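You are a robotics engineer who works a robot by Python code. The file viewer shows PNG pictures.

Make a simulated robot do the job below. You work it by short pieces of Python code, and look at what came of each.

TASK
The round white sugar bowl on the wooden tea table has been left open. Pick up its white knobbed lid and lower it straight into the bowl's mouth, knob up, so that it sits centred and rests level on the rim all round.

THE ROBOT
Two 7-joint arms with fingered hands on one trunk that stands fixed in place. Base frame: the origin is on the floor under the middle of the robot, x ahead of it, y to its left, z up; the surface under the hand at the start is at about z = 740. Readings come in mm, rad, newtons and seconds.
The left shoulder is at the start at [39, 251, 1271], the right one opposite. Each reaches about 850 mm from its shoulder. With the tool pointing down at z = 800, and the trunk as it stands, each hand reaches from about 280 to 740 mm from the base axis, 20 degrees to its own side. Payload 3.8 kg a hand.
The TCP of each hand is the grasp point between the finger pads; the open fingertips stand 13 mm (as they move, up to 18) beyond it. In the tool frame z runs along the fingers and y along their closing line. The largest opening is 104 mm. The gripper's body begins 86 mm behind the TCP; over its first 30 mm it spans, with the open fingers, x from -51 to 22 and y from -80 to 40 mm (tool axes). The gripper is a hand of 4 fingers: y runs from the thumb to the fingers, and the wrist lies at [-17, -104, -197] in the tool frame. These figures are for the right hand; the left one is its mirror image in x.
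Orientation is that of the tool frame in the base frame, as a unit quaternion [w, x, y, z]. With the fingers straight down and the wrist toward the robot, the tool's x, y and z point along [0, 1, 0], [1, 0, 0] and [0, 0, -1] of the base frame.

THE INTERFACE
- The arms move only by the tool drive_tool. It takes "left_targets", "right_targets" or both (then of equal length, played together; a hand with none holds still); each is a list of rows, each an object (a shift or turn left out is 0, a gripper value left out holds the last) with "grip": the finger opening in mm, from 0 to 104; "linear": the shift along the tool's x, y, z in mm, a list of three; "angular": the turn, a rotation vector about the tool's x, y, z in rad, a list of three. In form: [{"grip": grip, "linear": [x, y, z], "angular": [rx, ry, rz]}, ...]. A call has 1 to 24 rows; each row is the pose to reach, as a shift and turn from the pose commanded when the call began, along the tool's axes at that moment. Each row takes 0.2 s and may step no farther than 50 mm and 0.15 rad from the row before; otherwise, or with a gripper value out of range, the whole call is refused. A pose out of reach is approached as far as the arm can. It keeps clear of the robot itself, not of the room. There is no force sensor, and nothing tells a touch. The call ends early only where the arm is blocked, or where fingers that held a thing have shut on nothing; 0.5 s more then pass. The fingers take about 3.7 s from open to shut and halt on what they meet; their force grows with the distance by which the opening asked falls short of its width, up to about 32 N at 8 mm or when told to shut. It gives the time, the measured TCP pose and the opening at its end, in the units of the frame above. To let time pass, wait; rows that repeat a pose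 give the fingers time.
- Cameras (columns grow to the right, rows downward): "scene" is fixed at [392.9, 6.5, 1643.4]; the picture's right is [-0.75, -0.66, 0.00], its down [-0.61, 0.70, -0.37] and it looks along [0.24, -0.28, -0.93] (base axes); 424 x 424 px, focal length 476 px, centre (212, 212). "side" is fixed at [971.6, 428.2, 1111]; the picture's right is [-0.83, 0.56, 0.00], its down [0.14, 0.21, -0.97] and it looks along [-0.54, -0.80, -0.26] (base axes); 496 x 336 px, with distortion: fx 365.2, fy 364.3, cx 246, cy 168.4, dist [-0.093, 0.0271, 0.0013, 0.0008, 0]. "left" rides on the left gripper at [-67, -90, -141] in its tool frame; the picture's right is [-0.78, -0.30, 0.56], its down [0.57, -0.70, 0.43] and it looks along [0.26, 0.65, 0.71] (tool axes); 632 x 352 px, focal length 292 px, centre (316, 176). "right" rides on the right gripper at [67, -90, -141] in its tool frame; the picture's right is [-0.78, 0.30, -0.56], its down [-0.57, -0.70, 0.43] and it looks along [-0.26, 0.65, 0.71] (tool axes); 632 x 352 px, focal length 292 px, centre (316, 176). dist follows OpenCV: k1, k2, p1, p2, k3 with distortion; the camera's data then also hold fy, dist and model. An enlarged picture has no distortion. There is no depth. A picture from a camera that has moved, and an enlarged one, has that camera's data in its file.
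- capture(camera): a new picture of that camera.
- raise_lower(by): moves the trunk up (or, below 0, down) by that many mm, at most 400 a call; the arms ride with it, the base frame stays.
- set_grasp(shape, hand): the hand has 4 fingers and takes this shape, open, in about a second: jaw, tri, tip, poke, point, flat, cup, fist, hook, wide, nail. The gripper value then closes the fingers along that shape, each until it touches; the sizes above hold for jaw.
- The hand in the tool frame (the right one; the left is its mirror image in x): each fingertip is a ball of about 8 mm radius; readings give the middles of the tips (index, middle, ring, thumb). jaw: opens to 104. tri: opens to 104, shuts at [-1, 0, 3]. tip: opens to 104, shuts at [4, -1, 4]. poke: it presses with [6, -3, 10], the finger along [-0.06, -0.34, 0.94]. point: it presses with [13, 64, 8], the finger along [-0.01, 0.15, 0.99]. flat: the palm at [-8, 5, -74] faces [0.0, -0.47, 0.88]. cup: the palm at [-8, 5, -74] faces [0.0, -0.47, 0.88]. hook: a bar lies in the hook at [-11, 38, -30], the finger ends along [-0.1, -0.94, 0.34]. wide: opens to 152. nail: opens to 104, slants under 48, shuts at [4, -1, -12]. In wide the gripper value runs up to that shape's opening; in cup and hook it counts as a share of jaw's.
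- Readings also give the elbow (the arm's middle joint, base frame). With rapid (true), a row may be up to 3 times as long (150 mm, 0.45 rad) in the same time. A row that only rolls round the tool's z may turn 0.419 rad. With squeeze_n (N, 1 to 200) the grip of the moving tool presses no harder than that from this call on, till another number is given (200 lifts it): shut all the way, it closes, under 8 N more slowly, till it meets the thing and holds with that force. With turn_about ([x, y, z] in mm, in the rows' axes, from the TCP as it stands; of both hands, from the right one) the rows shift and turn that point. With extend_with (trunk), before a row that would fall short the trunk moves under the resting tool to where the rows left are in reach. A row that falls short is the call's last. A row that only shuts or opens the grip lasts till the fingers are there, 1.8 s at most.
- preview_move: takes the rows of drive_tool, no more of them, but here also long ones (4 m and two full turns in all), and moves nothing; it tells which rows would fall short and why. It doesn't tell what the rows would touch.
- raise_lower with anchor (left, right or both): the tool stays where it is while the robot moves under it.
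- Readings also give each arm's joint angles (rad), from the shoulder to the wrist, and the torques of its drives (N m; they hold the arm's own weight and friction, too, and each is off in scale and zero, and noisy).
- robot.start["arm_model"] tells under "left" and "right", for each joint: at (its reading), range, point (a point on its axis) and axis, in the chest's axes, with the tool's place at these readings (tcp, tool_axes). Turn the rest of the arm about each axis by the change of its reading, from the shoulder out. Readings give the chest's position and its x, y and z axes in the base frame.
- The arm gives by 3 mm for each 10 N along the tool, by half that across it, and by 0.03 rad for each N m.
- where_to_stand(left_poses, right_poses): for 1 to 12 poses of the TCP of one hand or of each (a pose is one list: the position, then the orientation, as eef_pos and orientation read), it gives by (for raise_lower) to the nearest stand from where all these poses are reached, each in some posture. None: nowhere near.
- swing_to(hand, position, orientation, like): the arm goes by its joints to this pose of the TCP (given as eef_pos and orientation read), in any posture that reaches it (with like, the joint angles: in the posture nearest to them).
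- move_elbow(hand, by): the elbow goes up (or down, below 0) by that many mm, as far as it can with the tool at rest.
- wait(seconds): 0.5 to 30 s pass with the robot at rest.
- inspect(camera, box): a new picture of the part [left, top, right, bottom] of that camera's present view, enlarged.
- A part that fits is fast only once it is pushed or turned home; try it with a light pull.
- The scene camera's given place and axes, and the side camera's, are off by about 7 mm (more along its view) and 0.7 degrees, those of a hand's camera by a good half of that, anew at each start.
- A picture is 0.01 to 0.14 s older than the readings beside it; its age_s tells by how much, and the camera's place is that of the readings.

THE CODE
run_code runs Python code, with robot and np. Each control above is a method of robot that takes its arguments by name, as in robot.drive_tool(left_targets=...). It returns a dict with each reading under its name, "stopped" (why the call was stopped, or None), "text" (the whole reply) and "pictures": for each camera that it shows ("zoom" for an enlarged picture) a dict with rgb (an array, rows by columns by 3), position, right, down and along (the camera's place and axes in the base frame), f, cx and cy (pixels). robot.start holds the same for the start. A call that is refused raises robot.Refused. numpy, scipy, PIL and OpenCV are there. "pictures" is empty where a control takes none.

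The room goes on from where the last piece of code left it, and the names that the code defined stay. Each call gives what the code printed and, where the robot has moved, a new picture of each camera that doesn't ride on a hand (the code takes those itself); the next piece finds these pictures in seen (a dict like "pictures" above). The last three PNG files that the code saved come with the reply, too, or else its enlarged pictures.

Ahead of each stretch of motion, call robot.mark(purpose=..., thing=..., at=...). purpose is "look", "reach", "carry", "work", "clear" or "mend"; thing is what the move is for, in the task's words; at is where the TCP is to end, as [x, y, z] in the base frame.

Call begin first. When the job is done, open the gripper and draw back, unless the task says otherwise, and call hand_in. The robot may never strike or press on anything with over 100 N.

Request:
begin()

```text
The code runs in /workdir/runs/start0.
time_s: 0.0
left_eef_pos: [529.2, 38.5, 1128.5]
left_orientation: [-0.001, 0.706, 0.708, 0.0]
left_gripper_width: 103.8
left_shape: jaw
left_fingertips: [[-12.1, 59.0, 3.4], [11.0, 59.6, 4.0], [35.2, 59.4, 0.5], [0.7, -60.4, 1.4]]
left_joint angles: [1.108, 0.098, -0.754, 1.796, 0.382, -2.012, 0.862]
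left_joint torques: [16.07, -2.85, 6.07, 4.51, -0.58, 0.6, 0.16]
left_elbow: [332.1, 263.6, 1132.0]
right_eef_pos: [360.8, -331.5, 977.9]
right_orientation: [-0.001, 0.706, 0.708, -0.001]
right_gripper_width: 103.6
right_shape: jaw
right_fingertips: [[11.7, 59.0, 2.8], [-11.3, 59.6, 4.1], [-34.9, 58.8, 0.7], [-0.4, -59.8, 0.8]]
right_joint angles: [-0.227, 1.187, 0.028, 2.499, 0.651, -1.278, 0.876]
right_joint torques: [5.67, 9.45, 5.1, 3.76, -0.49, 0.63, 0.24]
right_elbow: [34.6, -549.7, 1149.4]
trunk travel left (down, up): [-422.0, 334.0]
chest position: [23.3, -1.5, 1271.1]
chest axes: [[0.9985, 0.0005, -0.0543], [-0.0004, 1.0, 0.0012], [0.0543, -0.0012, 0.9985]]
at 0 s; pictures: scene, side
```

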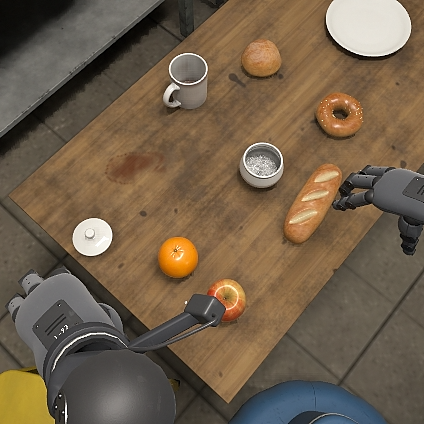

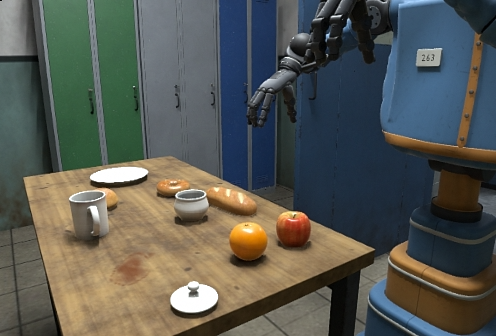

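```python
from PIL import Image
import json
print(robot.start.keys())
print(robot.start['arm_model'])
for k,v in robot.start['pictures'].items():
    print(k,{a:b for a,b in v.items() if a!='rgb'})
Z={}
def insp(name,cam,box):
    r=robot.inspect(camera=cam,box=box)
    p=r['pictures']['zoom']; Z[name]=p
    Image.fromarray(p['rgb']).save(name+'.png')
    print(name,p['rgb'].shape,{a:b for a,b in p.items() if a!='rgb'})
    return p
insp('sc_lid','scene',[57,202,127,272])
insp('sc_bowl','scene',[226,130,296,200])
insp('sd_lid','side',[154,268,234,328])
```

```text
dict_keys(['stopped', 'text', 'time_s', 'left_eef_pos', 'left_orientation', 'left_gripper_width', 'left_shape', 'left_fingertips', 'left_joint angles', 'left_joint torques', 'left_elbow', 'right_eef_pos', 'right_orientation', 'right_gripper_width', 'right_shape', 'right_fingertips', 'right_joint angles', 'right_joint torques', 'right_elbow', 'trunk travel left (down, up)', 'chest position', 'chest axes', 'pictures', 'arm_model'])
{'left': {'at': [1.10811, 0.09826, -0.75433, 1.79647, 0.38275, -2.01236, 0.86202], 'range': [[-1.15192, 2.96706], [-0.40143, 2.56563], [-2.56563, 2.56563], [0.03491, 2.51327], [-2.86234, 2.86234], [-2.00713, 2.00713], [-3.00197, 3.00197]], 'point': [[16.7, 183.1, 0.5], [16.7, 252.2, 0.4], [102.9, 261.6, -42.3], [315.5, 263.5, -123.6], [360.4, 196.5, -64.9], [395.7, 57.8, 78.1], [431.2, 57.8, 36.1]], 'axis': [[-0.0001, -1.0, 0.0012], [0.4441, 0.001, 0.896], [-0.8917, -0.0976, 0.4421], [-0.2401, -0.726, -0.6445], [-0.1746, 0.6853, -0.707], [-0.5794, -0.6521, -0.489], [-0.6451, 0.0002, 0.7641]], 'slides': [False, False, False, False, False, False, False], 'tcp': [510.9, 40.9, -112.3], 'tool_axes': [[-0.0011, 1.0, -0.0011], [0.9985, 0.0011, 0.0554], [0.0554, -0.0011, -0.9985]]}, 'right':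 {'at': [-0.22724, 1.18735, 0.0288, 2.49949, 0.65136, -1.27741, 0.87563], 'range': [[-1.15192, 2.96706], [-0.40143, 2.56563], [-2.56563, 2.56563], [0.03491, 2.51327], [-2.86234, 2.86234], [-2.00713, 2.00713], [-3.00197, 3.00197]], 'point': [[16.7, -180.1, 0.9], [16.7, -249.1, 1.0], [8.6, -338.9, -34.1], [18.8, -548.6, -122.0], [102.8, -495.2, -116.6], [235.1, -346.1, -81.5], [270.6, -346.2, -123.5]], 'axis': [[-0.0001, -1.0, 0.0012], [-0.9749, 0.0003, 0.2227], [-0.0834, -0.9278, -0.3636], [0.1784, -0.3729, 0.9106], [0.654, 0.7364, 0.1734], [0.5876, -0.6388, 0.4967], [0.6452, -0.0005, -0.764]], 'slides': [False, False, False, False, False, False, False], 'tcp': [350.3, -329.5, -272.0], 'tool_axes': [[-0.0014, 1.0, -0.0019], [0.9985, 0.0015, 0.0555], [0.0555, -0.0018, -0.9985]]}}
scene {'position': array([ 392.9,    6.5, 1643.4]), 'right': array([-0.751 , -0.6603,  0.    ]), 'down': array([-0.614 ,  0.6984, -0.3678]), 'along': array([ 0.2428, -0.2762, -0.9299]), 'f': 475.9, 'cx': 212.0, 'cy': 212.0, 'age_s': 0.036}
right {'position': array([ 270.9, -263.8, 1121.3]), 'right': array([ 0.2983, -0.7752,  0.5568]), 'down': array([-0.7001, -0.5742, -0.4244]), 'along': array([ 0.6487, -0.2632, -0.7141]), 'f': 291.7, 'cx': 316.0, 'cy': 176.0, 'age_s': 0.025}
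left {'position': array([ 439.9,  -29.3, 1270. ]), 'right': array([-0.2972, -0.7747, -0.5581]), 'down': array([-0.7032,  0.5729, -0.421 ]), 'along': array([ 0.6459,  0.2673, -0.715 ]), 'f': 291.7, 'cx': 316.0, 'cy': 176.0, 'age_s': 0.042}
side {'position': array([ 971.6,  428.2, 1111. ]), 'right': array([-0.8263,  0.5633,  0.    ]), 'down': array([ 0.1445,  0.212 , -0.9665]), 'along': array([-0.5444, -0.7986, -0.2566]), 'f': 365.2, 'cx': 246.0, 'cy': 168.4, 'fy': 364.3, 'dist': array([-0.093 ,  0.0271,  0.0013,  0.0008,  0.    ]), 'model': 'radial', 'age_s': 0.039}
sc_lid (424, 424, 3) {'position': array([ 392.9,    6.5, 1643.4]), 'right': array([-0.751 , -0.6603,  0.    ]), 'down': array([-0.614 ,  0.6984, -0.3678]), 'along': array([ 0.2428, -0.2762, -0.9299]), 'f': 2882.4, 'cx': 938.9, 'cy': 60.6, 'age_s': 0.036}
sc_bowl (424, 424, 3) {'position': array([ 392.9,    6.5, 1643.4]), 'right': array([-0.751 , -0.6603,  0.    ]), 'down': array([-0.614 ,  0.6984, -0.3678]), 'along': array([ 0.2428, -0.2762, -0.9299]), 'f': 2882.4, 'cx': -84.8, 'cy': 496.7, 'age_s': 0.036}
sd_lid (331, 496, 3) {'position': array([ 971.6,  428.2, 1111. ]), 'right': array([-0.8263,  0.5633,  0.    ]), 'down': array([ 0.1445,  0.212 , -0.9665]), 'along': array([-0.5444, -0.7986, -0.2566]), 'f': 1916.1, 'cx': 526.6, 'cy': -527.1, 'age_s': 0.039}
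at 0 s; pictures: sc_lid.png, sc_bowl.png, sd_lid.png
```

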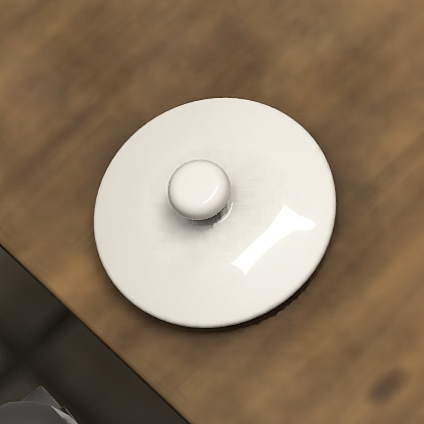

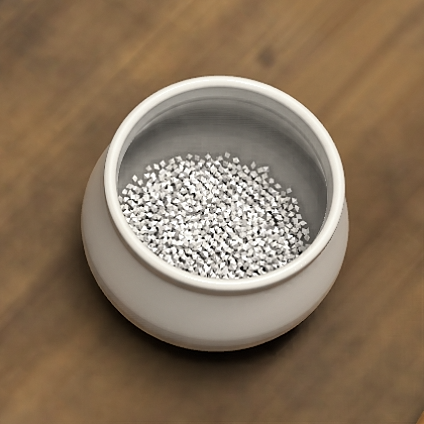

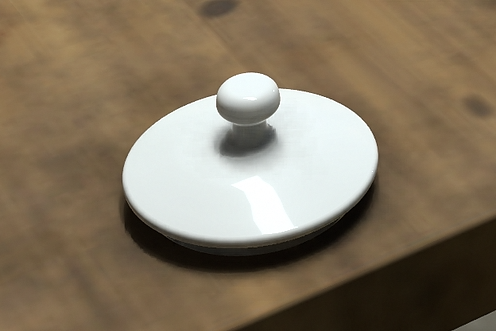

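```python
insp('sd_bowl','side',[151,178,231,232])
for c in ['left','right']:
    p=robot.capture(camera=c)['pictures'][c]; Z[c+'0']=p
    Image.fromarray(p['rgb']).save(c+'0.png')
```

```text
sd_bowl (331, 496, 3) {'position': array([ 971.6,  428.2, 1111. ]), 'right': array([-0.8263,  0.5633,  0.    ]), 'down': array([ 0.1445,  0.212 , -0.9665]), 'along': array([-0.5444, -0.7986, -0.2566]), 'f': 2209.3, 'cx': 583.3, 'cy': -58.5, 'age_s': 0.039}
at 0 s; pictures: sd_bowl.png, left0.png, right0.png
```

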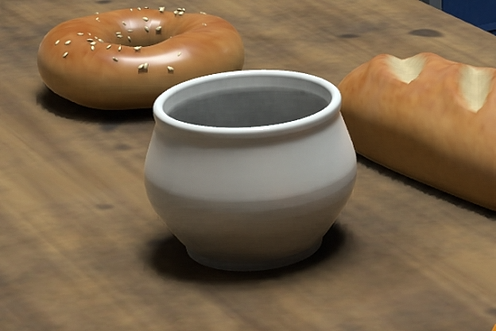

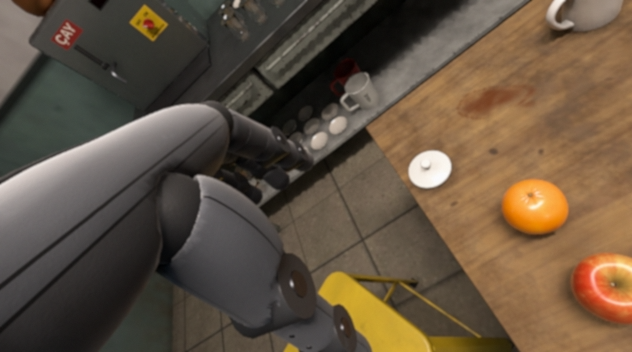

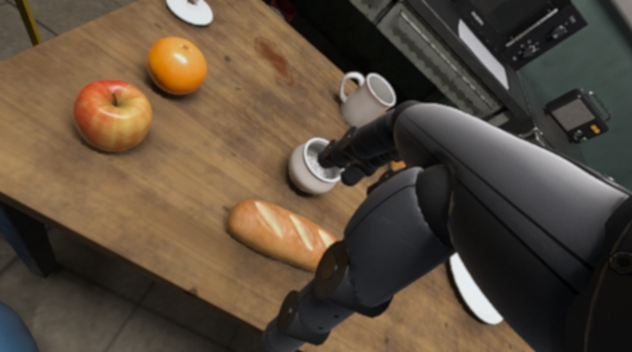

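```python
def ray(p,u,v):
    d=p['along']+p['right']*(u-p['cx'])/p['f']+p['down']*(v-p['cy'])/p.get('fy',p['f'])
    return np.array(p['position']),d/np.linalg.norm(d)
def proj(p,X):
    X=np.atleast_2d(X)-p['position']
    z=X@p['along']
    return np.stack([p['cx']+p['f']*(X@p['right'])/z,p['cy']+p.get('fy',p['f'])*(X@p['down'])/z],1)
def tri(obs):
    A=np.zeros((3,3));b=np.zeros(3)
    rs=[ray(*o) for o in obs]
    for o,d in rs:
        M=np.eye(3)-np.outer(d,d);A+=M;b+=M@o
    X=np.linalg.solve(A,b)
    return X,[round(float(np.linalg.norm(np.cross(X-o,d))),1) for o,d in rs]
def onz(p,u,v,z):
    o,d=ray(p,u,v);return o+d*(z-o[2])/d[2]
np.set_printoptions(precision=3,suppress=True)
print('knob',tri([(Z['sc_lid'],199,189),(Z['sd_lid'],248,98)]))
print('lid',tri([(Z['sc_lid'],215,212),(Z['sd_lid'],250,166)]))
print('rim',tri([(Z['sc_bowl'],224,184),(Z['sd_bowl'],247,101)]))
insp('l_lid','left',[395,140,465,196])
insp('r_lid','right',[155,0,225,40])
insp('r_bowl','right',[270,125,360,205])
```

```text
knob (array([757.033, -56.113, 777.802]), [10.6, 10.6])
lid (array([757.557, -55.854, 754.223]), [10.7, 10.7])
rim (array([ 599.42 , -382.179,  812.042]), [8.6, 8.6])
l_lid (352, 632, 3) {'position': array([ 439.9,  -29.3, 1270. ]), 'right': array([-0.297, -0.775, -0.558]), 'down': array([-0.703,  0.573, -0.421]), 'along': array([ 0.646,  0.267, -0.715]), 'f': 1833.4, 'cx': -400.6, 'cy': 226.3, 'age_s': 0.042}
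r_lid (352, 632, 3) {'position': array([ 270.9, -263.8, 1121.3]), 'right': array([ 0.298, -0.775,  0.557]), 'down': array([-0.7  , -0.574, -0.424]), 'along': array([ 0.649, -0.263, -0.714]), 'f': 2566.8, 'cx': 1424.8, 'cy': 1548.8, 'age_s': 0.025}
r_bowl (352, 632, 3) {'position': array([ 270.9, -263.8, 1121.3]), 'right': array([ 0.298, -0.775,  0.557]), 'down': array([-0.7  , -0.574, -0.424]), 'along': array([ 0.649, -0.263, -0.714]), 'f': 1283.4, 'cx': 320.4, 'cy': 224.4, 'age_s': 0.025}
at 0 s; pictures: l_lid.png, r_lid.png, r_bowl.png
```

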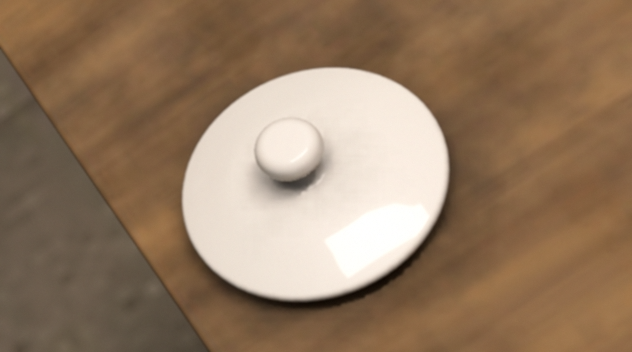

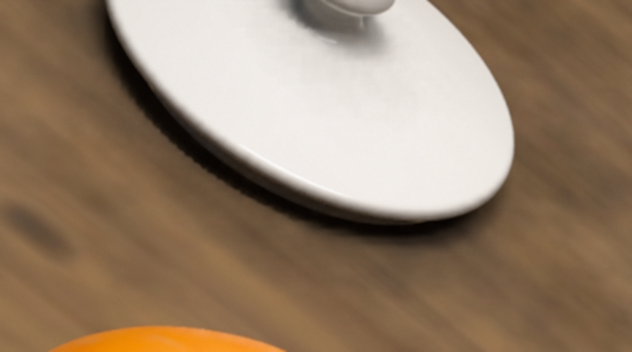

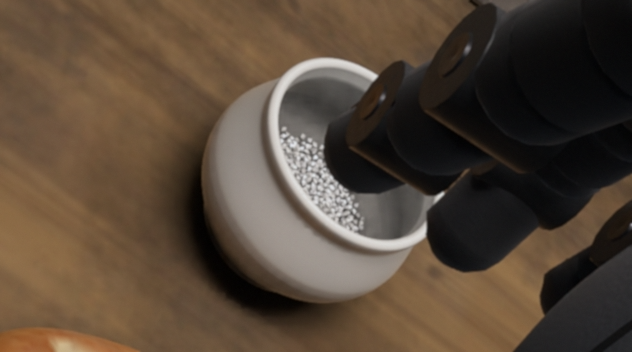

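```python
o=[(Z['sc_lid'],199,189),(Z['sd_lid'],248,98),(Z['l_lid'],289,149)]
print('knob all',tri(o)); print('sc+l',tri([o[0],o[2]])); print('sd+l',tri([o[1],o[2]]))
for k,(u,v) in {'sc_lid':(215,212),'sd_lid':(250,166),'l_lid':(316,184),'r_lid':(308,70)}.items(): print(k,onz(Z[k],u,v,750))
for k,(u,v) in {'sc_bowl':(224,184),'sd_bowl':(247,101),'r_bowl':(355,154)}.items(): print(k,onz(Z[k],u,v,808))
from scipy.spatial.transform import Rotation as Rot
def Rq(q): return Rot.from_quat([q[1],q[2],q[3],q[0]]).as_matrix()
def qR(R):
    q=Rot.from_matrix(R).as_quat(); return [q[3],q[0],q[1],q[2]]
R0=np.array([[0,1,0],[1,0,0],[0,0,-1.]]).T
def Ryaw(a): return Rot.from_euler('z',a,degrees=True).as_matrix()@R0
S=robot.start
P=np.array(S['right_eef_pos']);R=Rq(S['right_orientation'])
def row(P,R,Pt,Rt,g=None):
    r={'linear':list(map(float,R.T@(np.array(Pt)-P))),'angular':list(map(float,Rot.from_matrix(R.T@Rt).as_rotvec()))}
    if g is not None:r['grip']=float(g)
    return r
for yaw in [0,15,30]:
    rows=[row(P,R,[757,-56,860],Ryaw(yaw)),row(P,R,[757,-56,775],Ryaw(yaw)),row(P,R,[757,-56,900],Ryaw(yaw)),row(P,R,[600,-382,900],Ryaw(0)),row(P,R,[600,-382,835],Ryaw(0))]
    print(yaw,robot.preview_move(right_targets=rows)['text'])
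    print(robot.where_to_stand(right_poses=[[757,-56,775]+qR(Ryaw(yaw)),[757,-56,880]+qR(Ryaw(yaw)),[600,-382,835]+qR(Ryaw(0))])['text'])
```

```text
knob all (array([754.496, -56.919, 774.407]), [13.4, 8.0, 5.7])
sc+l (array([807.264, -65.517, 680.636]), [4.9, 4.9])
sd+l (array([748.33 , -54.928, 771.645]), [1.4, 1.4])
sc_lid [768.586 -62.852 750.   ]
sd_lid [749.566 -50.129 750.   ]
l_lid [747.342 -56.733 750.   ]
r_lid [751.946 -52.607 750.   ]
sc_bowl [ 607.808 -390.275  808.   ]
sd_bowl [ 592.648 -378.596  808.   ]
r_bowl [ 593.164 -380.904  808.   ]
0 right hand would fall short: row 1, 2, 3, 4 (row 1: the arm is stretched; short by 51.0 mm and 0.0 rad; another posture of the arm reaches the last pose; with extend_with the robot looks for a place from which the rows are in reach)
right fingertips at the last pose, as now bent (base frame): [[658.0, -370.0, 834.0], [659.0, -393.0, 833.0], [658.0, -417.0, 837.0], [539.0, -382.0, 836.0]]
by: -400.0
15 right hand would fall short: row 1, 2, 3, 4 (row 1: the arm is stretched; short by 55.0 mm and 0.017 rad; another posture of the arm reaches the last pose; with extend_with the robot looks for a place from which the rows are in reach)
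right fingertips at the last pose, as now bent (base frame): [[658.0, -370.0, 834.0], [659.0, -393.0, 833.0], [658.0, -417.0, 837.0], [539.0, -382.0, 836.0]]
by: -400.0
30 right hand would fall short: row 1, 2, 3, 4 (row 1: the arm is stretched; short by 61.0 mm and 0.07 rad; another posture of the arm reaches the last pose; with extend_with the robot looks for a place from which the rows are in reach)
right fingertips at the last pose, as now bent (base frame): [[658.0, -370.0, 834.0], [659.0, -393.0, 833.0], [658.0, -417.0, 837.0], [539.0, -382.0, 836.0]]
by: -400.0
at 0 s; pictures: scene, side
```

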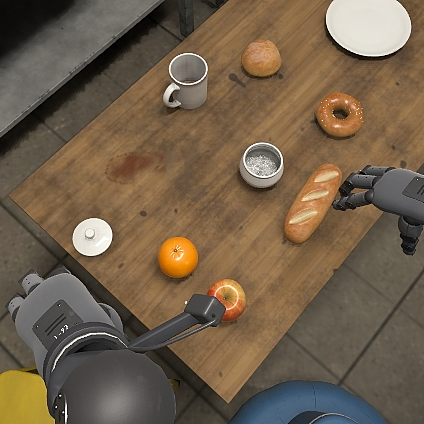

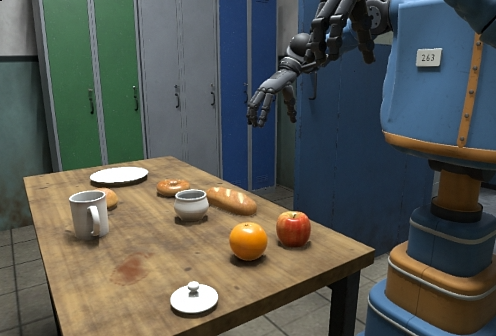

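```python
sc=S['pictures']['scene']
for n,(u,v,z) in {'c1':(9,196,740),'c2':(229,402,740),'apple':(227,299,790),'orange':(178,257,785),'mug':(188,67,835),'bread':(314,203,775),'bagel':(340,115,760),'bun':(262,58,770)}.items(): print(n,onz(sc,u,v,z)-[17,-9,0])
def Ryp(yaw,pitch=0,roll=0): return Rot.from_euler('z',yaw,degrees=True).as_matrix()@Rot.from_euler('y',-pitch,degrees=True).as_matrix()@Rot.from_euler('x',roll,degrees=True).as_matrix()@R0
for yaw in [0,15,30]:
  for pitch in [0,5,10,20]:
    print(yaw,pitch,robot.where_to_stand(right_poses=[[749,-54,775]+qR(Ryp(yaw,pitch))])['text'])
for x in [640,660,680,700,720,740,760,780]:
    print(x,robot.where_to_stand(right_poses=[[x,-54,775]+qR(Ryp(10))])['text'])
for yaw in [0,-15,-30]:
    print('left',yaw,robot.where_to_stand(left_poses=[[749,-54,775]+qR(Ryp(yaw))])['text'],robot.where_to_stand(left_poses=[[594,-380,835]+qR(Ryp(yaw-20))])['text'])
```

```text
c1 [950.697  -2.245 740.   ]
c2 [351.432  -2.082 740.   ]
apple [ 467.376 -129.427  790.   ]
orange [ 588.032 -129.531  785.   ]
mug [ 838.254 -434.935  835.   ]
bread [ 463.827 -389.963  775.   ]
bagel [ 547.382 -600.498  760.   ]
bun [ 766.441 -600.143  770.   ]
0 0 by: -400.0
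0 5 by: -400.0
0 10 by: -400.0
0 20 by: -300.0
15 0 by: -400.0
15 5 by: -400.0
15 10 by: -400.0
15 20 by: -300.0
30 0 by: -400.0
30 5 by: -400.0
30 10 by: -400.0
30 20 by: -300.0
640 by: -200.0
660 by: -200.0
680 by: -300.0
700 by: -300.0
720 by: -400.0
740 by: -400.0
760 by: -400.0
780 by: -400.0
left 0 by: -400.0 by: None
left -15 by: -400.0 by: None
left -30 by: -400.0 by: None
at 0 s; pictures: scene, side
```

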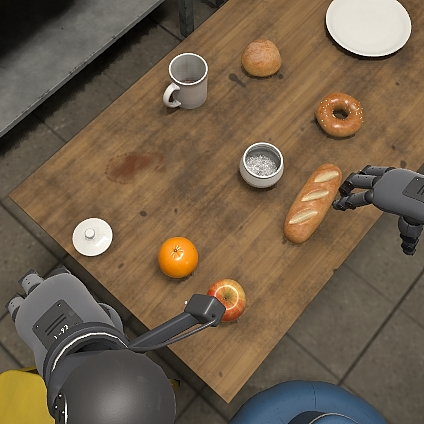

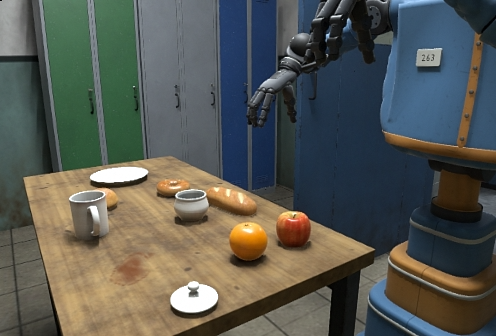

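```python
AM=S['arm_model']
def fk(side,q,cp=None,ca=None):
    m=AM[side]; pts=np.array(m['point']);ax=np.array(m['axis']);dq=np.array(q)-m['at']
    Rr=np.eye(3);t=np.zeros(3);J=[]
    for i in range(7):
        J.append(Rr@pts[i]+t)
        Ri=Rot.from_rotvec(ax[i]/np.linalg.norm(ax[i])*dq[i]).as_matrix()
        t=Rr@(pts[i]-Ri@pts[i])+t; Rr=Rr@Ri
    p=Rr@np.array(m['tcp'])+t; Rt=Rr@np.array(m['tool_axes']).T
    if cp is None: cp=S['chest position'];ca=S['chest axes']
    C=np.array(ca).T;cp=np.array(cp)
    return C@p+cp,C@Rt,np.array(J)@C.T+cp
for s in ['left','right']:
    p,Rt,J=fk(s,S[s+'_joint angles']);print(s,p,'\n',J,np.linalg.norm(J[3]-J[1]),np.linalg.norm(J[5]-J[3]))
    q=list(S[s+'_joint angles']);q[3]=0.035;J=fk(s,q)[2];print('max',np.linalg.norm(J[5]-J[1]))
def wts(p,R): 
    return robot.where_to_stand(right_poses=[list(map(float,p))+qR(R)])['by']
import time;t0=time.time()
for z in [600,700,775,850,950]:
    print(z,[(x,wts([x,-234,z],R0)) for x in range(640,880,20)])
print(time.time()-t0)
```

```text
left [ 527.514   39.786 1131.309] 
 [[  39.929  181.608 1270.912]
 [  39.896  250.708 1270.895]
 [ 123.641  260.177 1223.579]
 [ 331.5    262.229 1130.843]
 [ 379.586  195.208 1186.935]
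 [ 422.744   56.404 1327.659]
 [ 455.925   56.477 1283.805]] 323.69795608434845 299.04178547029215
max 620.850273226035
right [ 358.36  -330.615  979.796] 
 [[  40.096 -181.593 1270.876]
 [  40.129 -250.593 1270.893]
 [  30.171 -340.342 1236.145]
 [  35.662 -549.893 1147.481]
 [ 119.822 -496.479 1148.334]
 [ 253.826 -347.397 1176.331]
 [ 286.957 -347.461 1132.439]] 323.77661430111795 299.05282617549227
max 620.9538872238297
600 [(640, -300.0), (660, -300.0), (680, -300.0), (700, -300.0), (720, -400.0), (740, -400.0), (760, -400.0), (780, -400.0), (800, -400.0), (820, -400.0), (840, -400.0), (860, -400.0)]
700 [(640, -200.0), (660, -200.0), (680, -300.0), (700, -300.0), (720, -300.0), (740, -300.0), (760, -400.0), (780, -400.0), (800, -400.0), (820, -400.0), (840, -400.0), (860, -400.0)]
775 [(640, -200.0), (660, -200.0), (680, -200.0), (700, -300.0), (720, -300.0), (740, -300.0), (760, -400.0), (780, -400.0), (800, -400.0), (820, -400.0), (840, -400.0), (860, -400.0)]
850 [(640, -100.0), (660, -200.0), (680, -200.0), (700, -200.0), (720, -300.0), (740, -400.0), (760, -400.0), (780, -400.0), (800, -400.0), (820, -400.0), (840, -400.0), (860, None)]
950 [(640, -100.0), (660, -100.0), (680, -200.0), (700, -300.0), (720, -300.0), (740, -300.0), (760, -300.0), (780, -300.0), (800, -300.0), (820, None), (840, None), (860, None)]
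8.782762289047241
at 0 s; pictures: scene, side
```

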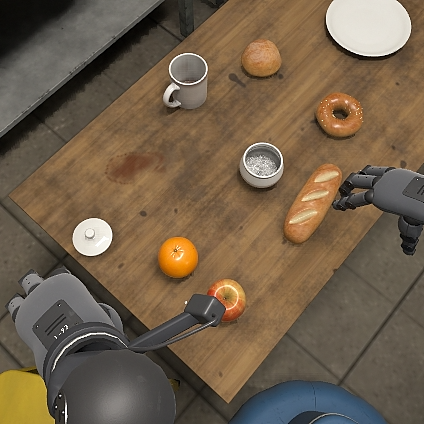

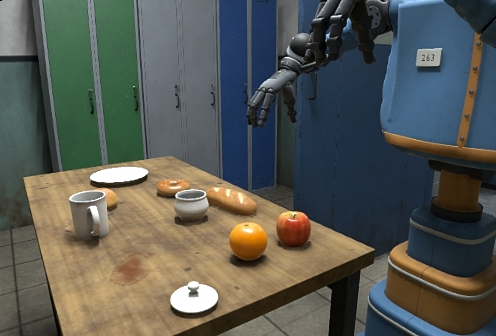

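```python
for z in [450,550,650,750,850,950,1050,1150,1250]:
    lo,hi=600,1100;b=None
    for i in range(8):
        m=(lo+hi)/2;r=wts([m,-234,z],R0)
        if r is None: hi=m
        else: lo=m;b=r
    print(z,'wrist',lo-104,z+197,b)
```

```text
450 wrist 734.28125 647 -400.0
550 wrist 763.578125 747 -400.0
650 wrist 775.296875 847 -400.0
750 wrist 769.4375 947 -400.0
850 wrist 746.0 1047 -400.0
950 wrist 703.03125 1147 -400.0
1050 wrist 658.109375 1247 -200.0
1150 wrist 626.859375 1347 -100.0
1250 wrist 613.1875 1447 100.0
at 0 s; pictures: scene, side
```

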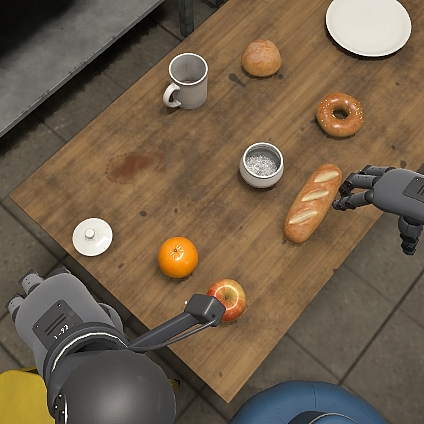

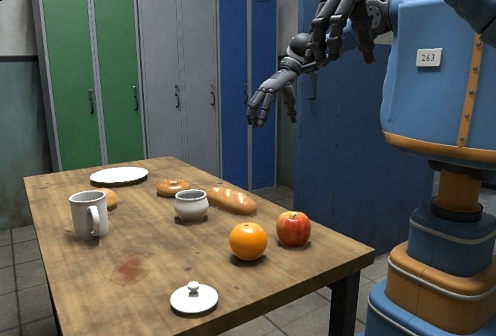

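```python
insp('sd_trunk','side',[296,100,496,336])
insp('sd_hands','side',[230,0,430,135])
insp('sc_rhand','scene',[324,155,424,255])
```

```text
sd_trunk (331, 496, 3) {'position': array([ 971.6,  428.2, 1111. ]), 'right': array([-0.826,  0.563,  0.   ]), 'down': array([ 0.144,  0.212, -0.967]), 'along': array([-0.544, -0.799, -0.257]), 'f': 485.3, 'cx': 138.4, 'cy': 95.4, 'age_s': 0.039}
sd_hands (331, 496, 3) {'position': array([ 971.6,  428.2, 1111. ]), 'right': array([-0.826,  0.563,  0.   ]), 'down': array([ 0.144,  0.212, -0.967]), 'along': array([-0.544, -0.799, -0.257]), 'f': 846.4, 'cx': 44.8, 'cy': 408.3, 'age_s': 0.039}
sc_rhand (424, 424, 3) {'position': array([ 392.9,    6.5, 1643.4]), 'right': array([-0.751, -0.66 ,  0.   ]), 'down': array([-0.614,  0.698, -0.368]), 'along': array([ 0.243, -0.276, -0.93 ]), 'f': 2017.7, 'cx': -474.9, 'cy': 241.7, 'age_s': 0.036}
at 0 s; pictures: sd_trunk.png, sd_hands.png, sc_rhand.png
```

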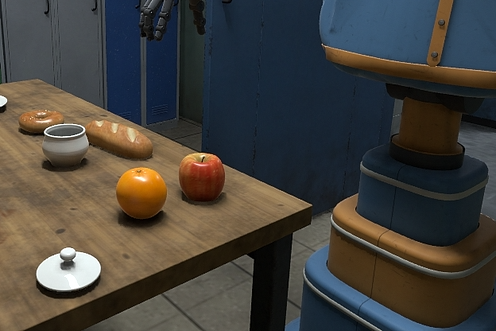

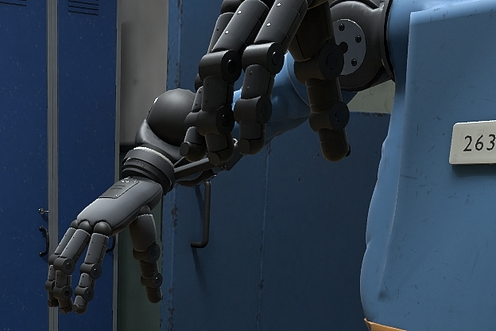

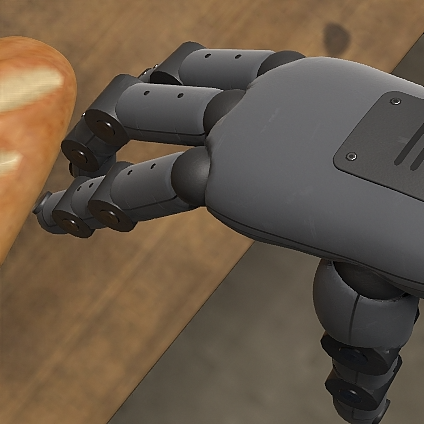

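```python
import cv2
def tiles(cam,x0,y0,x1,y1,w,h):
    out=[]
    nx=int(np.ceil((x1-x0)/w));ny=int(np.ceil((y1-y0)/h))
    for a in np.linspace(x0,x1-w,nx):
        for b in np.linspace(y0,y1-h,ny):
            out.append(robot.inspect(camera=cam,box=[int(a),int(b),int(a)+w,int(b)+h])['pictures']['zoom'])
    return out
T={}
T['scene']=tiles('scene',0,0,424,410,145,145)
T['side']=tiles('side',20,170,385,336,135,90)
T['left0']=tiles('left',360,0,632,352,216,120)
T['right0']=tiles('right',0,0,420,330,216,120)
X0,X1,Y0,Y1=330,970,-720,20; RES=1.5
gx,gy=np.meshgrid(np.arange(X0,X1,1/RES),np.arange(Y0,Y1,1/RES))
def rect(ts,z=740):
    G=np.stack([gx.ravel(),gy.ravel(),np.full(gx.size,z)],1)
    out=np.zeros(gx.shape+(3,),np.uint8)
    for p in ts:
        uv=proj(p,G).reshape(gx.shape+(2,)).astype(np.float32)-0.5
        front=((G-p['position'])@p['along']>0).reshape(gx.shape)
        h,w=p['rgb'].shape[:2]
        m=front&(uv[...,0]>=0)&(uv[...,0]<=w-1)&(uv[...,1]>=0)&(uv[...,1]<=h-1)
        im=cv2.remap(p['rgb'],uv[...,0],uv[...,1],cv2.INTER_LINEAR)
        out[m]=im[m]
    return out
RC={k:rect(v) for k,v in T.items()}
Image.fromarray(np.vstack([np.hstack([RC['scene'],RC['side']]),np.hstack([RC['left0'],RC['right0']])])).resize((1200,1388)).save('rect.png')
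```

```text
at 0 s; pictures: rect.png
```

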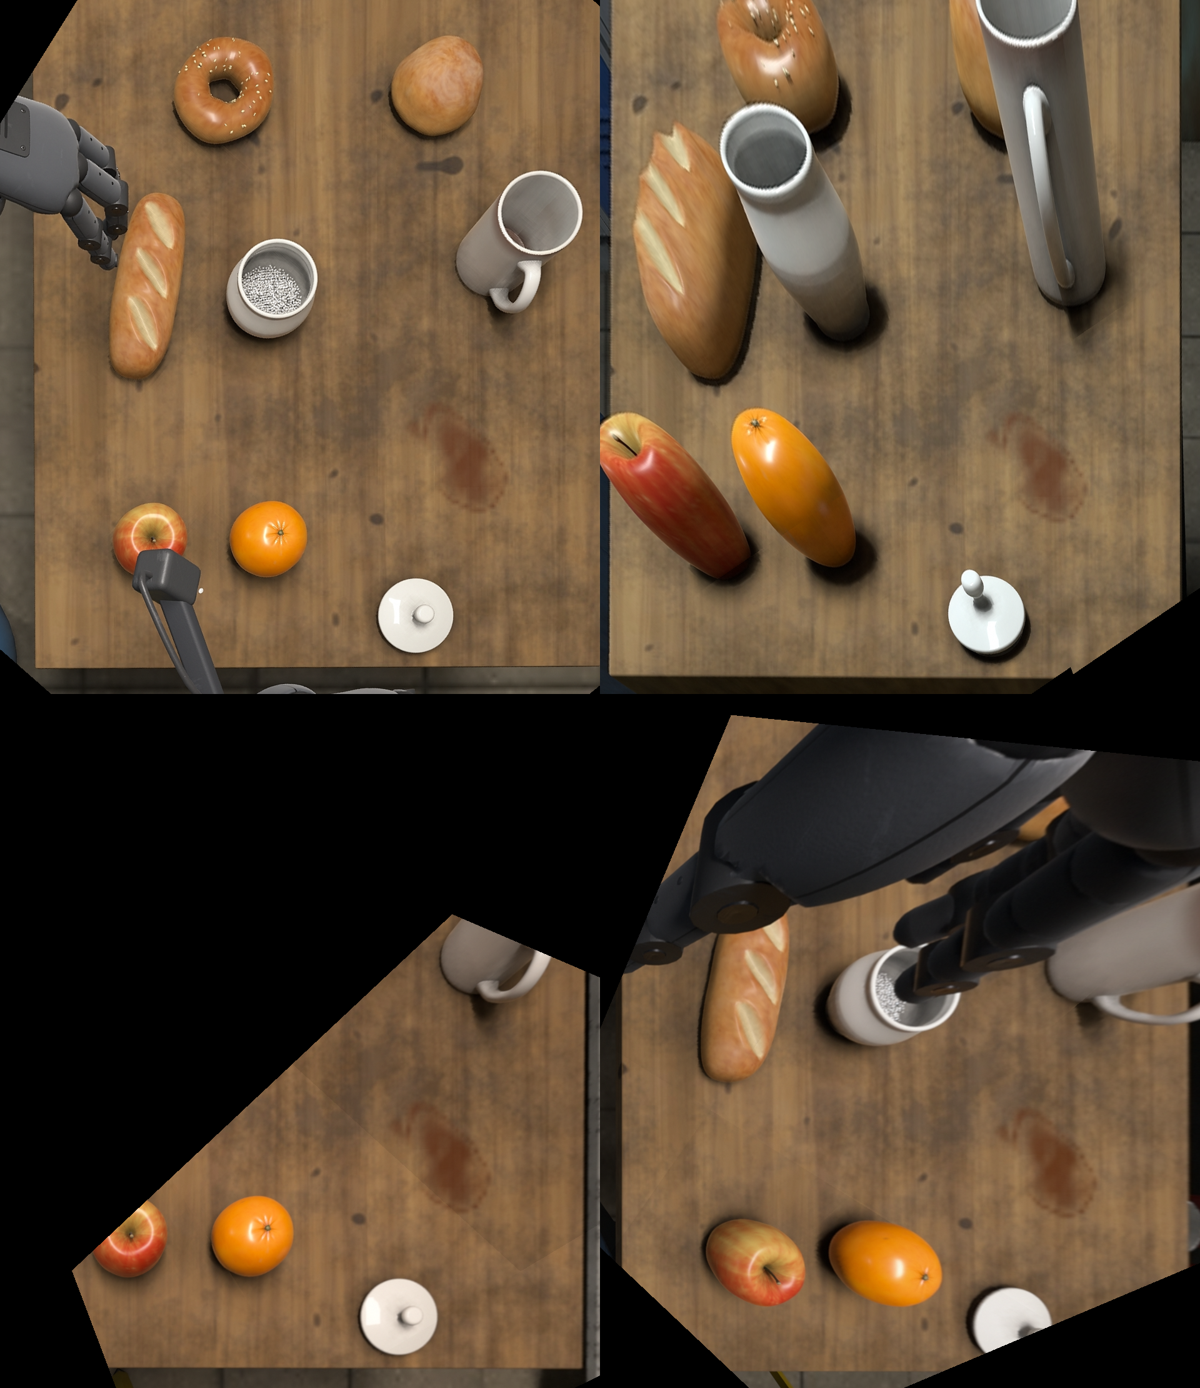

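```python
from scipy.optimize import least_squares
def prep(im):
    g=cv2.cvtColor(im,cv2.COLOR_RGB2GRAY).astype(np.float32)
    g=np.log(g+10)
    return cv2.GaussianBlur(g,(0,0),1.5)-cv2.GaussianBlur(g,(0,0),8)
def match(a,b,hw=28,sr=55,step=28,thr=0.72):
    A=prep(a);B=prep(b);out=[]
    for j in range(hw,A.shape[0]-hw,step):
        for i in range(hw,A.shape[1]-hw,step):
            t=A[j-hw:j+hw+1,i-hw:i+hw+1]
            if np.abs(t).max()>0.3 or t.std()<0.005: continue
            j0=max(0,j-hw-sr);i0=max(0,i-hw-sr)
            s=B[j0:j+hw+sr+1,i0:i+hw+sr+1]
            c=cv2.matchTemplate(s,t,cv2.TM_CCOEFF_NORMED)
            _,mx,_,(u,v)=cv2.minMaxLoc(c)
            if mx<thr or u in(0,c.shape[1]-1) or v in (0,c.shape[0]-1):continue
            du=0.5*(c[v,u-1]-c[v,u+1])/(c[v,u-1]-2*c[v,u]+c[v,u+1]);dv=0.5*(c[v-1,u]-c[v+1,u])/(c[v-1,u]-2*c[v,u]+c[v+1,u])
            out.append([X0+i/RES,Y0+j/RES,X0+(i0+u+du+hw)/RES,Y0+(j0+v+dv+hw)/RES])
    out=np.array(out)
    H,m=cv2.findHomography(out[:,:2],out[:,2:],cv2.RANSAC,0.8)
    return out[m.ravel()>0]
M={k:match(RC['scene'],RC[k]) for k in ['side','left0','right0']}
print({k:len(v) for k,v in M.items()})
def corr(p,c):
    C=np.stack([p['right'],p['down'],p['along']],1)
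    C2=C@Rot.from_rotvec(c[3:]).as_matrix()
    q=dict(p);q['position']=np.array(p['position'])+C@c[:3];q['right'],q['down'],q['along']=C2.T
    return q
def onzv(p,uv,z):
    d=p['along']+np.outer((uv[:,0]-p['cx'])/p['f'],p['right'])+np.outer((uv[:,1]-p['cy'])/p['f'],p['down'])
    return p['position']+d*((z-p['position'][2])/d[:,2])[:,None]
cams=['scene','side','left','right']
def camof(k): return k.rstrip('0123456789')
def solve():
    views=[k for k in M if k!='side']
    def un(x): return {c:x[6*i:6*i+6] for i,c in enumerate(cams)},x[24],{k:x[25+6*i:31+6*i] for i,k in enumerate(views)}
    UV={k:(proj(T['scene'][0],np.c_[m[:,:2],np.full(len(m),740)]),proj(T[k][0],np.c_[m[:,2:],np.full(len(m),740)])) for k,m in M.items()}
    def f(x,verbose=False):
        C,z,V=un(x);r=[]
        for k,(a,b) in UV.items():
            pk=corr(T[k][0],C[camof(k)]+(V[k] if k in V else 0))
            e=(onzv(corr(T['scene'][0],C['scene']),a,z)-onzv(pk,b,z))[:,:2]
            if verbose:print(k,len(e),e.std(0))
            r.append(e.ravel()/0.4)
        for c in cams:
            s=1 if c in('scene','side') else 0.55
            r.append(C[c]/(s*np.array([4,4,7,.007,.007,.007])))
        for k in V:r.append(V[k]/np.array([.4,.4,.4,.0015,.0015,.0015]))
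        r.append([(z-740)/4])
        return np.concatenate(r)
    s=least_squares(f,np.r_[np.zeros(24),740,np.zeros(6*len(views))],x_scale=np.r_[[1,1,1,.002,.002,.002]*4,1,[1,1,1,.002,.002,.002]*len(views)]);f(s.x,True)
    C,z,V=un(s.x);print('z',z,np.sqrt(np.linalg.inv(s.jac.T@s.jac)[24,24]))
    for c in cams:print(c,C[c][:3],np.degrees(C[c][3:]))
    for c in V:print(c,V[c][:3],np.degrees(V[c][3:]))
    return C,z,V
CC,ZT,VV=solve()
def cz(n):
    c={'sc':'scene','sd':'side','l':'left','r':'right'}[n.split('_')[0]]
    return corr(Z[n],CC[c])
print('knob',tri([(cz('sc_lid'),199,189),(cz('sd_lid'),248,98),(cz('l_lid'),289,149)]))
print('lid',tri([(cz('sc_lid'),215,212),(cz('sd_lid'),250,166),(cz('l_lid'),316,184)]))
print('rim',tri([(cz('sc_bowl'),224,184),(cz('sd_bowl'),247,101),(cz('r_bowl'),355,154)]))
```

```text
{'side': 425, 'left0': 258, 'right0': 312}
side 425 [0.135 0.239]
left0 258 [0.079 0.134]
right0 312 [0.124 0.136]
z 745.0584441395663 2.397807624130132
scene [-0.682  4.237 -3.287] [-0.744  0.445 -0.434]
side [ 1.349 -1.146  9.369] [-0.034 -0.236  0.357]
left [ 0.914 -2.114  6.749] [-0.101 -0.058  0.216]
right [-1.069  0.382 -2.124] [-0.063  0.021 -0.083]
left0 [ 0.03  -0.07   0.073] [-0.015 -0.009  0.033]
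right0 [-0.035  0.013 -0.023] [-0.01   0.003 -0.013]
knob (array([748.354, -53.917, 776.256]), [0.1, 0.0, 0.1])
lid (array([748.4  , -54.42 , 752.075]), [0.9, 0.3, 0.8])
rim (array([ 592.248, -380.869,  808.625]), [0.2, 1.2, 1.1])
at 0 s; pictures: none, as the robot has not moved
```

```python
def circ(c,r,n=120,R=np.eye(3)):
    a=np.linspace(0,2*np.pi,n);return np.array(c)+np.stack([r*np.cos(a),r*np.sin(a),0*a],1)@R.T
def overlay(p,curves,s=2,gamma=1):
    im=cv2.resize(p['rgb'],None,fx=s,fy=s,interpolation=cv2.INTER_CUBIC)
    if gamma!=1: im=(255*(im/255.)**gamma).astype(np.uint8)
    cols=[(255,0,0),(0,255,0),(0,120,255),(255,0,255),(255,255,0),(0,255,255)]
    for i,c in enumerate(curves):
        uv=proj(p,c)*s-0.5
        for u,v in uv: cv2.circle(im,(int(round(u)),int(round(v))),0 if len(uv)>4 else 3,cols[i%6],-1)
    return im
def fitrim(obs,x0):
    def f(x):
        r=[]
        for p,uv in obs:
            Pp=onzv(p,np.array(uv,float),x[2]);r.append(np.linalg.norm(Pp[:,:2]-x[:2],axis=1)-x[3])
        return np.concatenate(r)
    s=least_squares(f,x0,loss='soft_l1',f_scale=0.2);return s.x,np.median(np.abs(s.fun))
def outline(p,seed,thr=110):
    b=p['rgb'][...,2];m=(cv2.GaussianBlur(b,(0,0),0.7)>thr).astype(np.uint8)
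    n,l=cv2.connectedComponents(m);m=(l==l[seed[1],seed[0]]).astype(np.uint8)
    c=max(cv2.findContours(m,cv2.RETR_EXTERNAL,cv2.CHAIN_APPROX_NONE)[0],key=len)[:,0,:]+0.5
    return c
print(fitrim([(cz('sc_lid'),outline(Z['sc_lid'],(280,200),130)),(cz('sd_lid'),outline(Z['sd_lid'],(320,170),130)),(cz('l_lid'),outline(Z['l_lid'],(380,170),140))],[748,-54,752,39]))
insp('sd_knob','side',[174,277,214,304])
L=np.array([748.35,-53.9,0])
cs=[circ(L+[0,0,753],39.5,300),circ(L+[0,0,776.3],10.2,200),circ(L+[0,0,763],6),circ(L+[0,0,ZT],33,300)]
Image.fromarray(overlay(cz('sd_lid'),cs,3)).save('a.png')
Image.fromarray(overlay(cz('sd_knob'),cs,2)).save('b.png')
B=np.array([592.2,-380.9,0])
cs=[circ(B+[0,0,808.6],39.5,300),circ(B+[0,0,808.6],35,300)]
Image.fromarray(np.hstack([overlay(cz('sd_bowl'),cs,2)[:662,200:800],overlay(cz('sc_bowl'),cs,2)[100:762,100:750]])).save('c.png')
```

```text
(array([748.22 , -53.964, 754.56 ,  38.701]), np.float64(0.11449500126454737))
sd_knob (331, 496, 3) {'position': array([ 971.6,  428.2, 1111. ]), 'right': array([-0.826,  0.563,  0.   ]), 'down': array([ 0.144,  0.212, -0.967]), 'along': array([-0.544, -0.799, -0.257]), 'f': 4283.5, 'cx': 866.8, 'cy': -1287.4, 'age_s': 0.039}
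at 0 s; pictures: a.png, b.png, c.png
```

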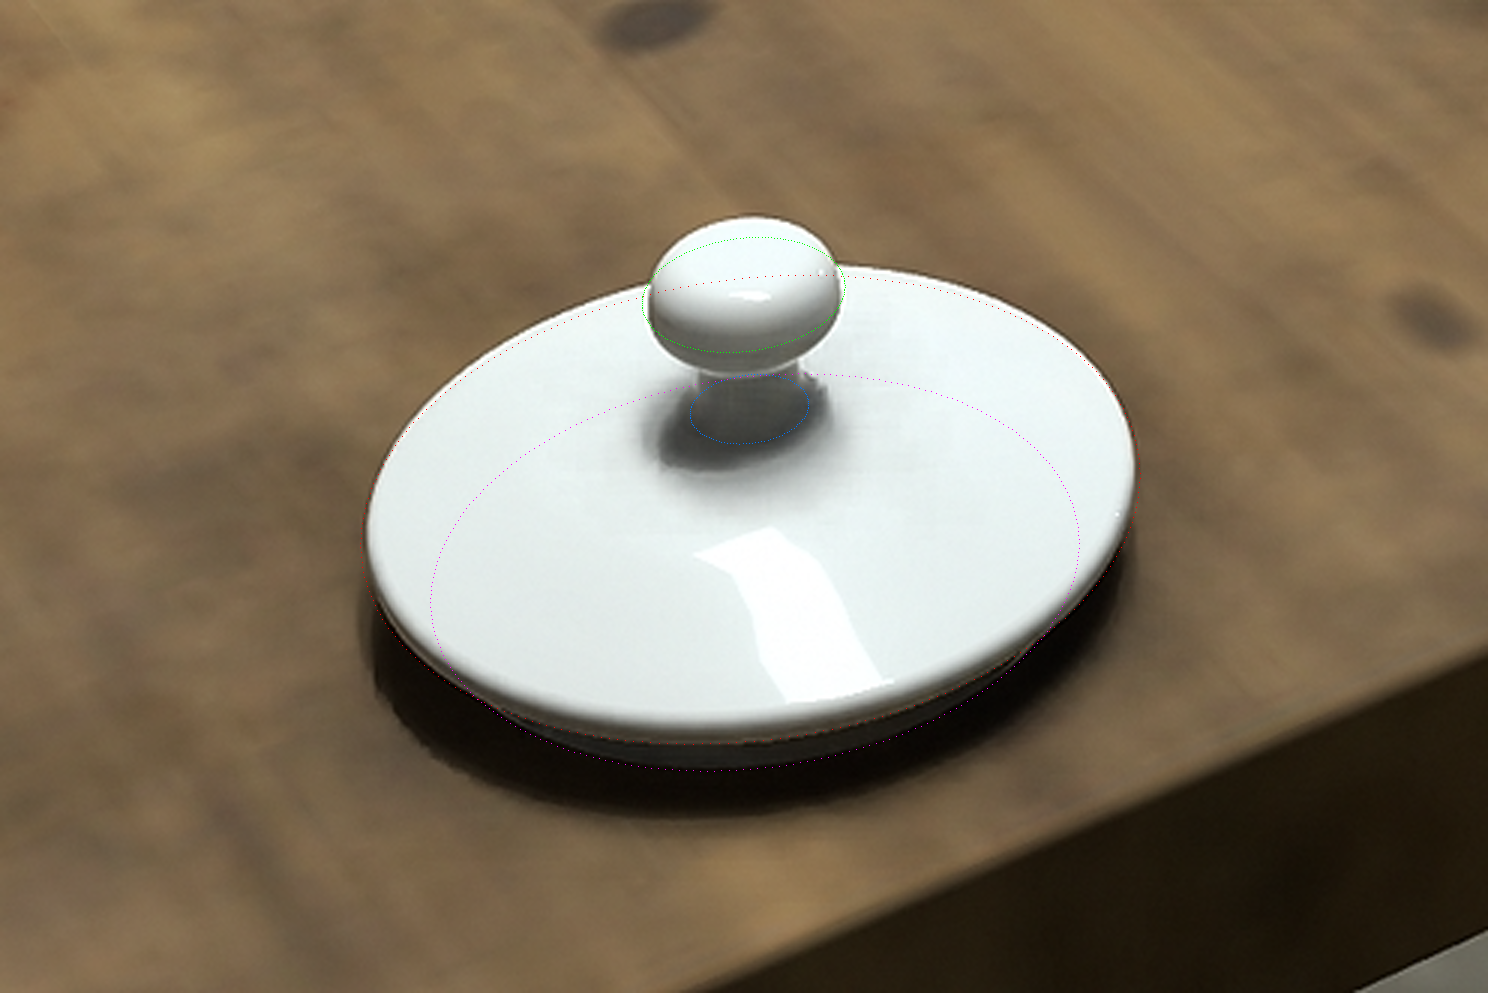

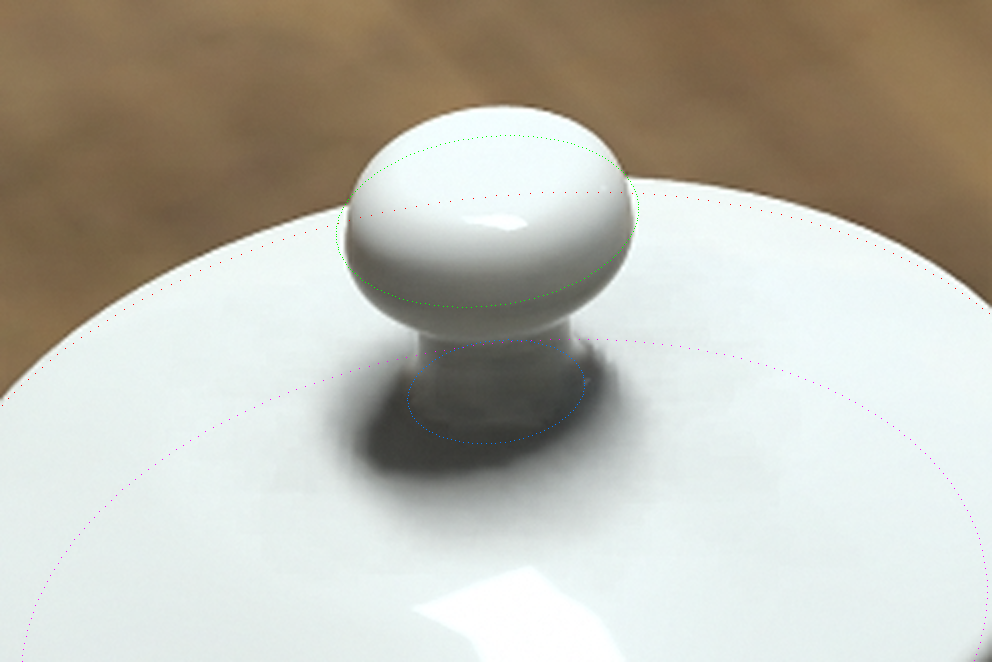

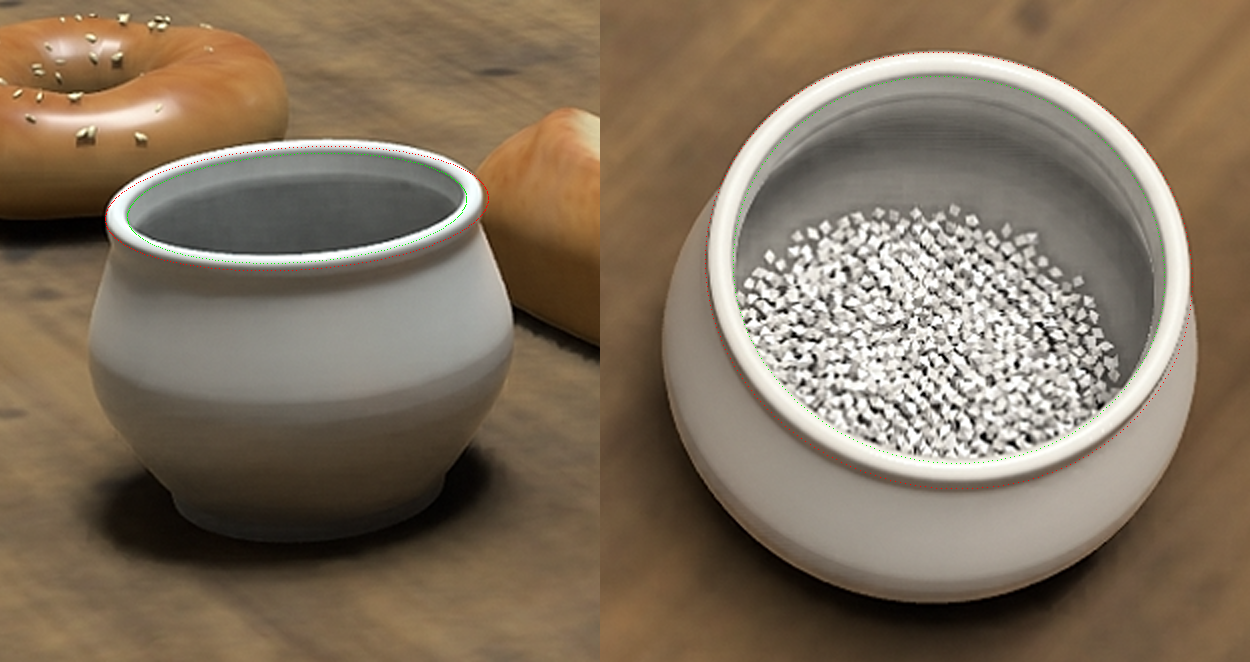

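```python
def ik(side,Pt,Rt,q0,cp,ca,w=2.0):
    rg=np.array(AM[side]['range']);q0=np.clip(q0,rg[:,0]+1e-3,rg[:,1]-1e-3)
    def f(q):
        p,R_,J=fk(side,q,cp,ca)
        return np.r_[p-Pt,300*Rot.from_matrix(Rt.T@R_).as_rotvec(),w*(q-q0)]
    s=least_squares(f,q0,bounds=(rg[:,0],rg[:,1]));return s.x,np.linalg.norm(s.fun[:6]),fk(side,s.x,cp,ca)[2]
def chest(d):
    x=np.interp(d,[0,100,200,300,400],[23,50,82,124,171]);a=np.arcsin(x/430)
    return [x,-1.5,1271-d],Rot.from_euler('y',a).as_matrix().T
q=np.array(S['right_joint angles'])
for Pt,yaw,d in [([500,-240,960],15,0),([670,-115,895],32,0),([670,-115,895],32,130),([670,-115,895],32,260),([748,-54,830],32,260),([748,-54,778],32,260),([748,-54,870],32,260),([670,-220,880],20,260),([592,-381,880],10,260),([592,-381,836],10,260)]:
    q,e,J=ik('right',np.array(Pt),Ryp(yaw),q,*chest(d));print(Pt,d,q,round(e,1),'elbow',J[3].round())
q=np.array(S['left_joint angles'])
for d in [0,130,260]:
    q,e,J=ik('left',np.array(S['left_eef_pos'])-[0,0,d],R0,q,*chest(d));print(d,q,round(e,1),J[3].round())
print(robot.preview_move(right_targets=[row(P,R,[500,-240,950],Ryp(15)),row(P,R,[670,-115,895],Ryp(32))])['text'])
```

```text
[500, -240, 960] 0 [ 0.499  0.686 -0.466  2.01   0.626 -1.404  0.401] 0.0 elbow [ 175. -445. 1050.]
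[670, -115, 895] 0 [ 0.956  0.148 -0.633  0.911  0.697 -1.02  -0.206] 0.1 elbow [ 307. -281. 1091.]
[670, -115, 895] 130 [ 1.084  0.249 -0.587  1.354  0.697 -1.402  0.001] 0.0 elbow [ 348. -314.  975.]
[670, -115, 895] 260 [ 1.353  0.26  -0.514  1.579  0.774 -1.743  0.145] 0.0 elbow [ 417. -319.  889.]
[748, -54, 830] 260 [ 1.419  0.071 -0.612  1.1    0.67  -1.425  0.017] 0.0 elbow [ 430. -257.  904.]
[748, -54, 778] 260 [ 1.332  0.079 -0.632  1.094  0.646 -1.335  0.003] 0.0 elbow [ 420. -259.  878.]
[748, -54, 870] 260 [ 1.495  0.06  -0.597  1.079  0.69  -1.484  0.022] 0.0 elbow [ 437. -253.  928.]
[670, -220, 880] 260 [ 1.25   0.438 -0.397  1.673  0.75  -1.763  0.184] 0.0 elbow [ 388. -377.  871.]
[592, -381, 880] 260 [ 0.977  0.736 -0.024  1.898  0.888 -1.855  0.139] 0.0 elbow [ 305. -467.  849.]
[592, -381, 836] 260 [ 0.842  0.726  0.001  1.92   0.851 -1.76   0.116] 0.0 elbow [ 283. -465.  825.]
0 [ 1.106  0.098 -0.758  1.786  0.381 -2.002  0.86 ] 0.0 [ 331.  262. 1130.]
130 [ 1.301  0.225 -0.937  1.925  0.603 -2.007  1.115] 0.0 [ 377.  299. 1029.]
260 [ 1.547  0.312 -1.102  2.087  0.802 -2.007  1.379] 0.0 [430. 325. 935.]
every row is in reach
right fingertips at the last pose, as now bent (base frame): [[712.0, -74.0, 894.0], [725.0, -93.0, 894.0], [737.0, -114.0, 898.0], [618.0, -147.0, 896.0]]
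at 0 s; pictures: scene, side
```

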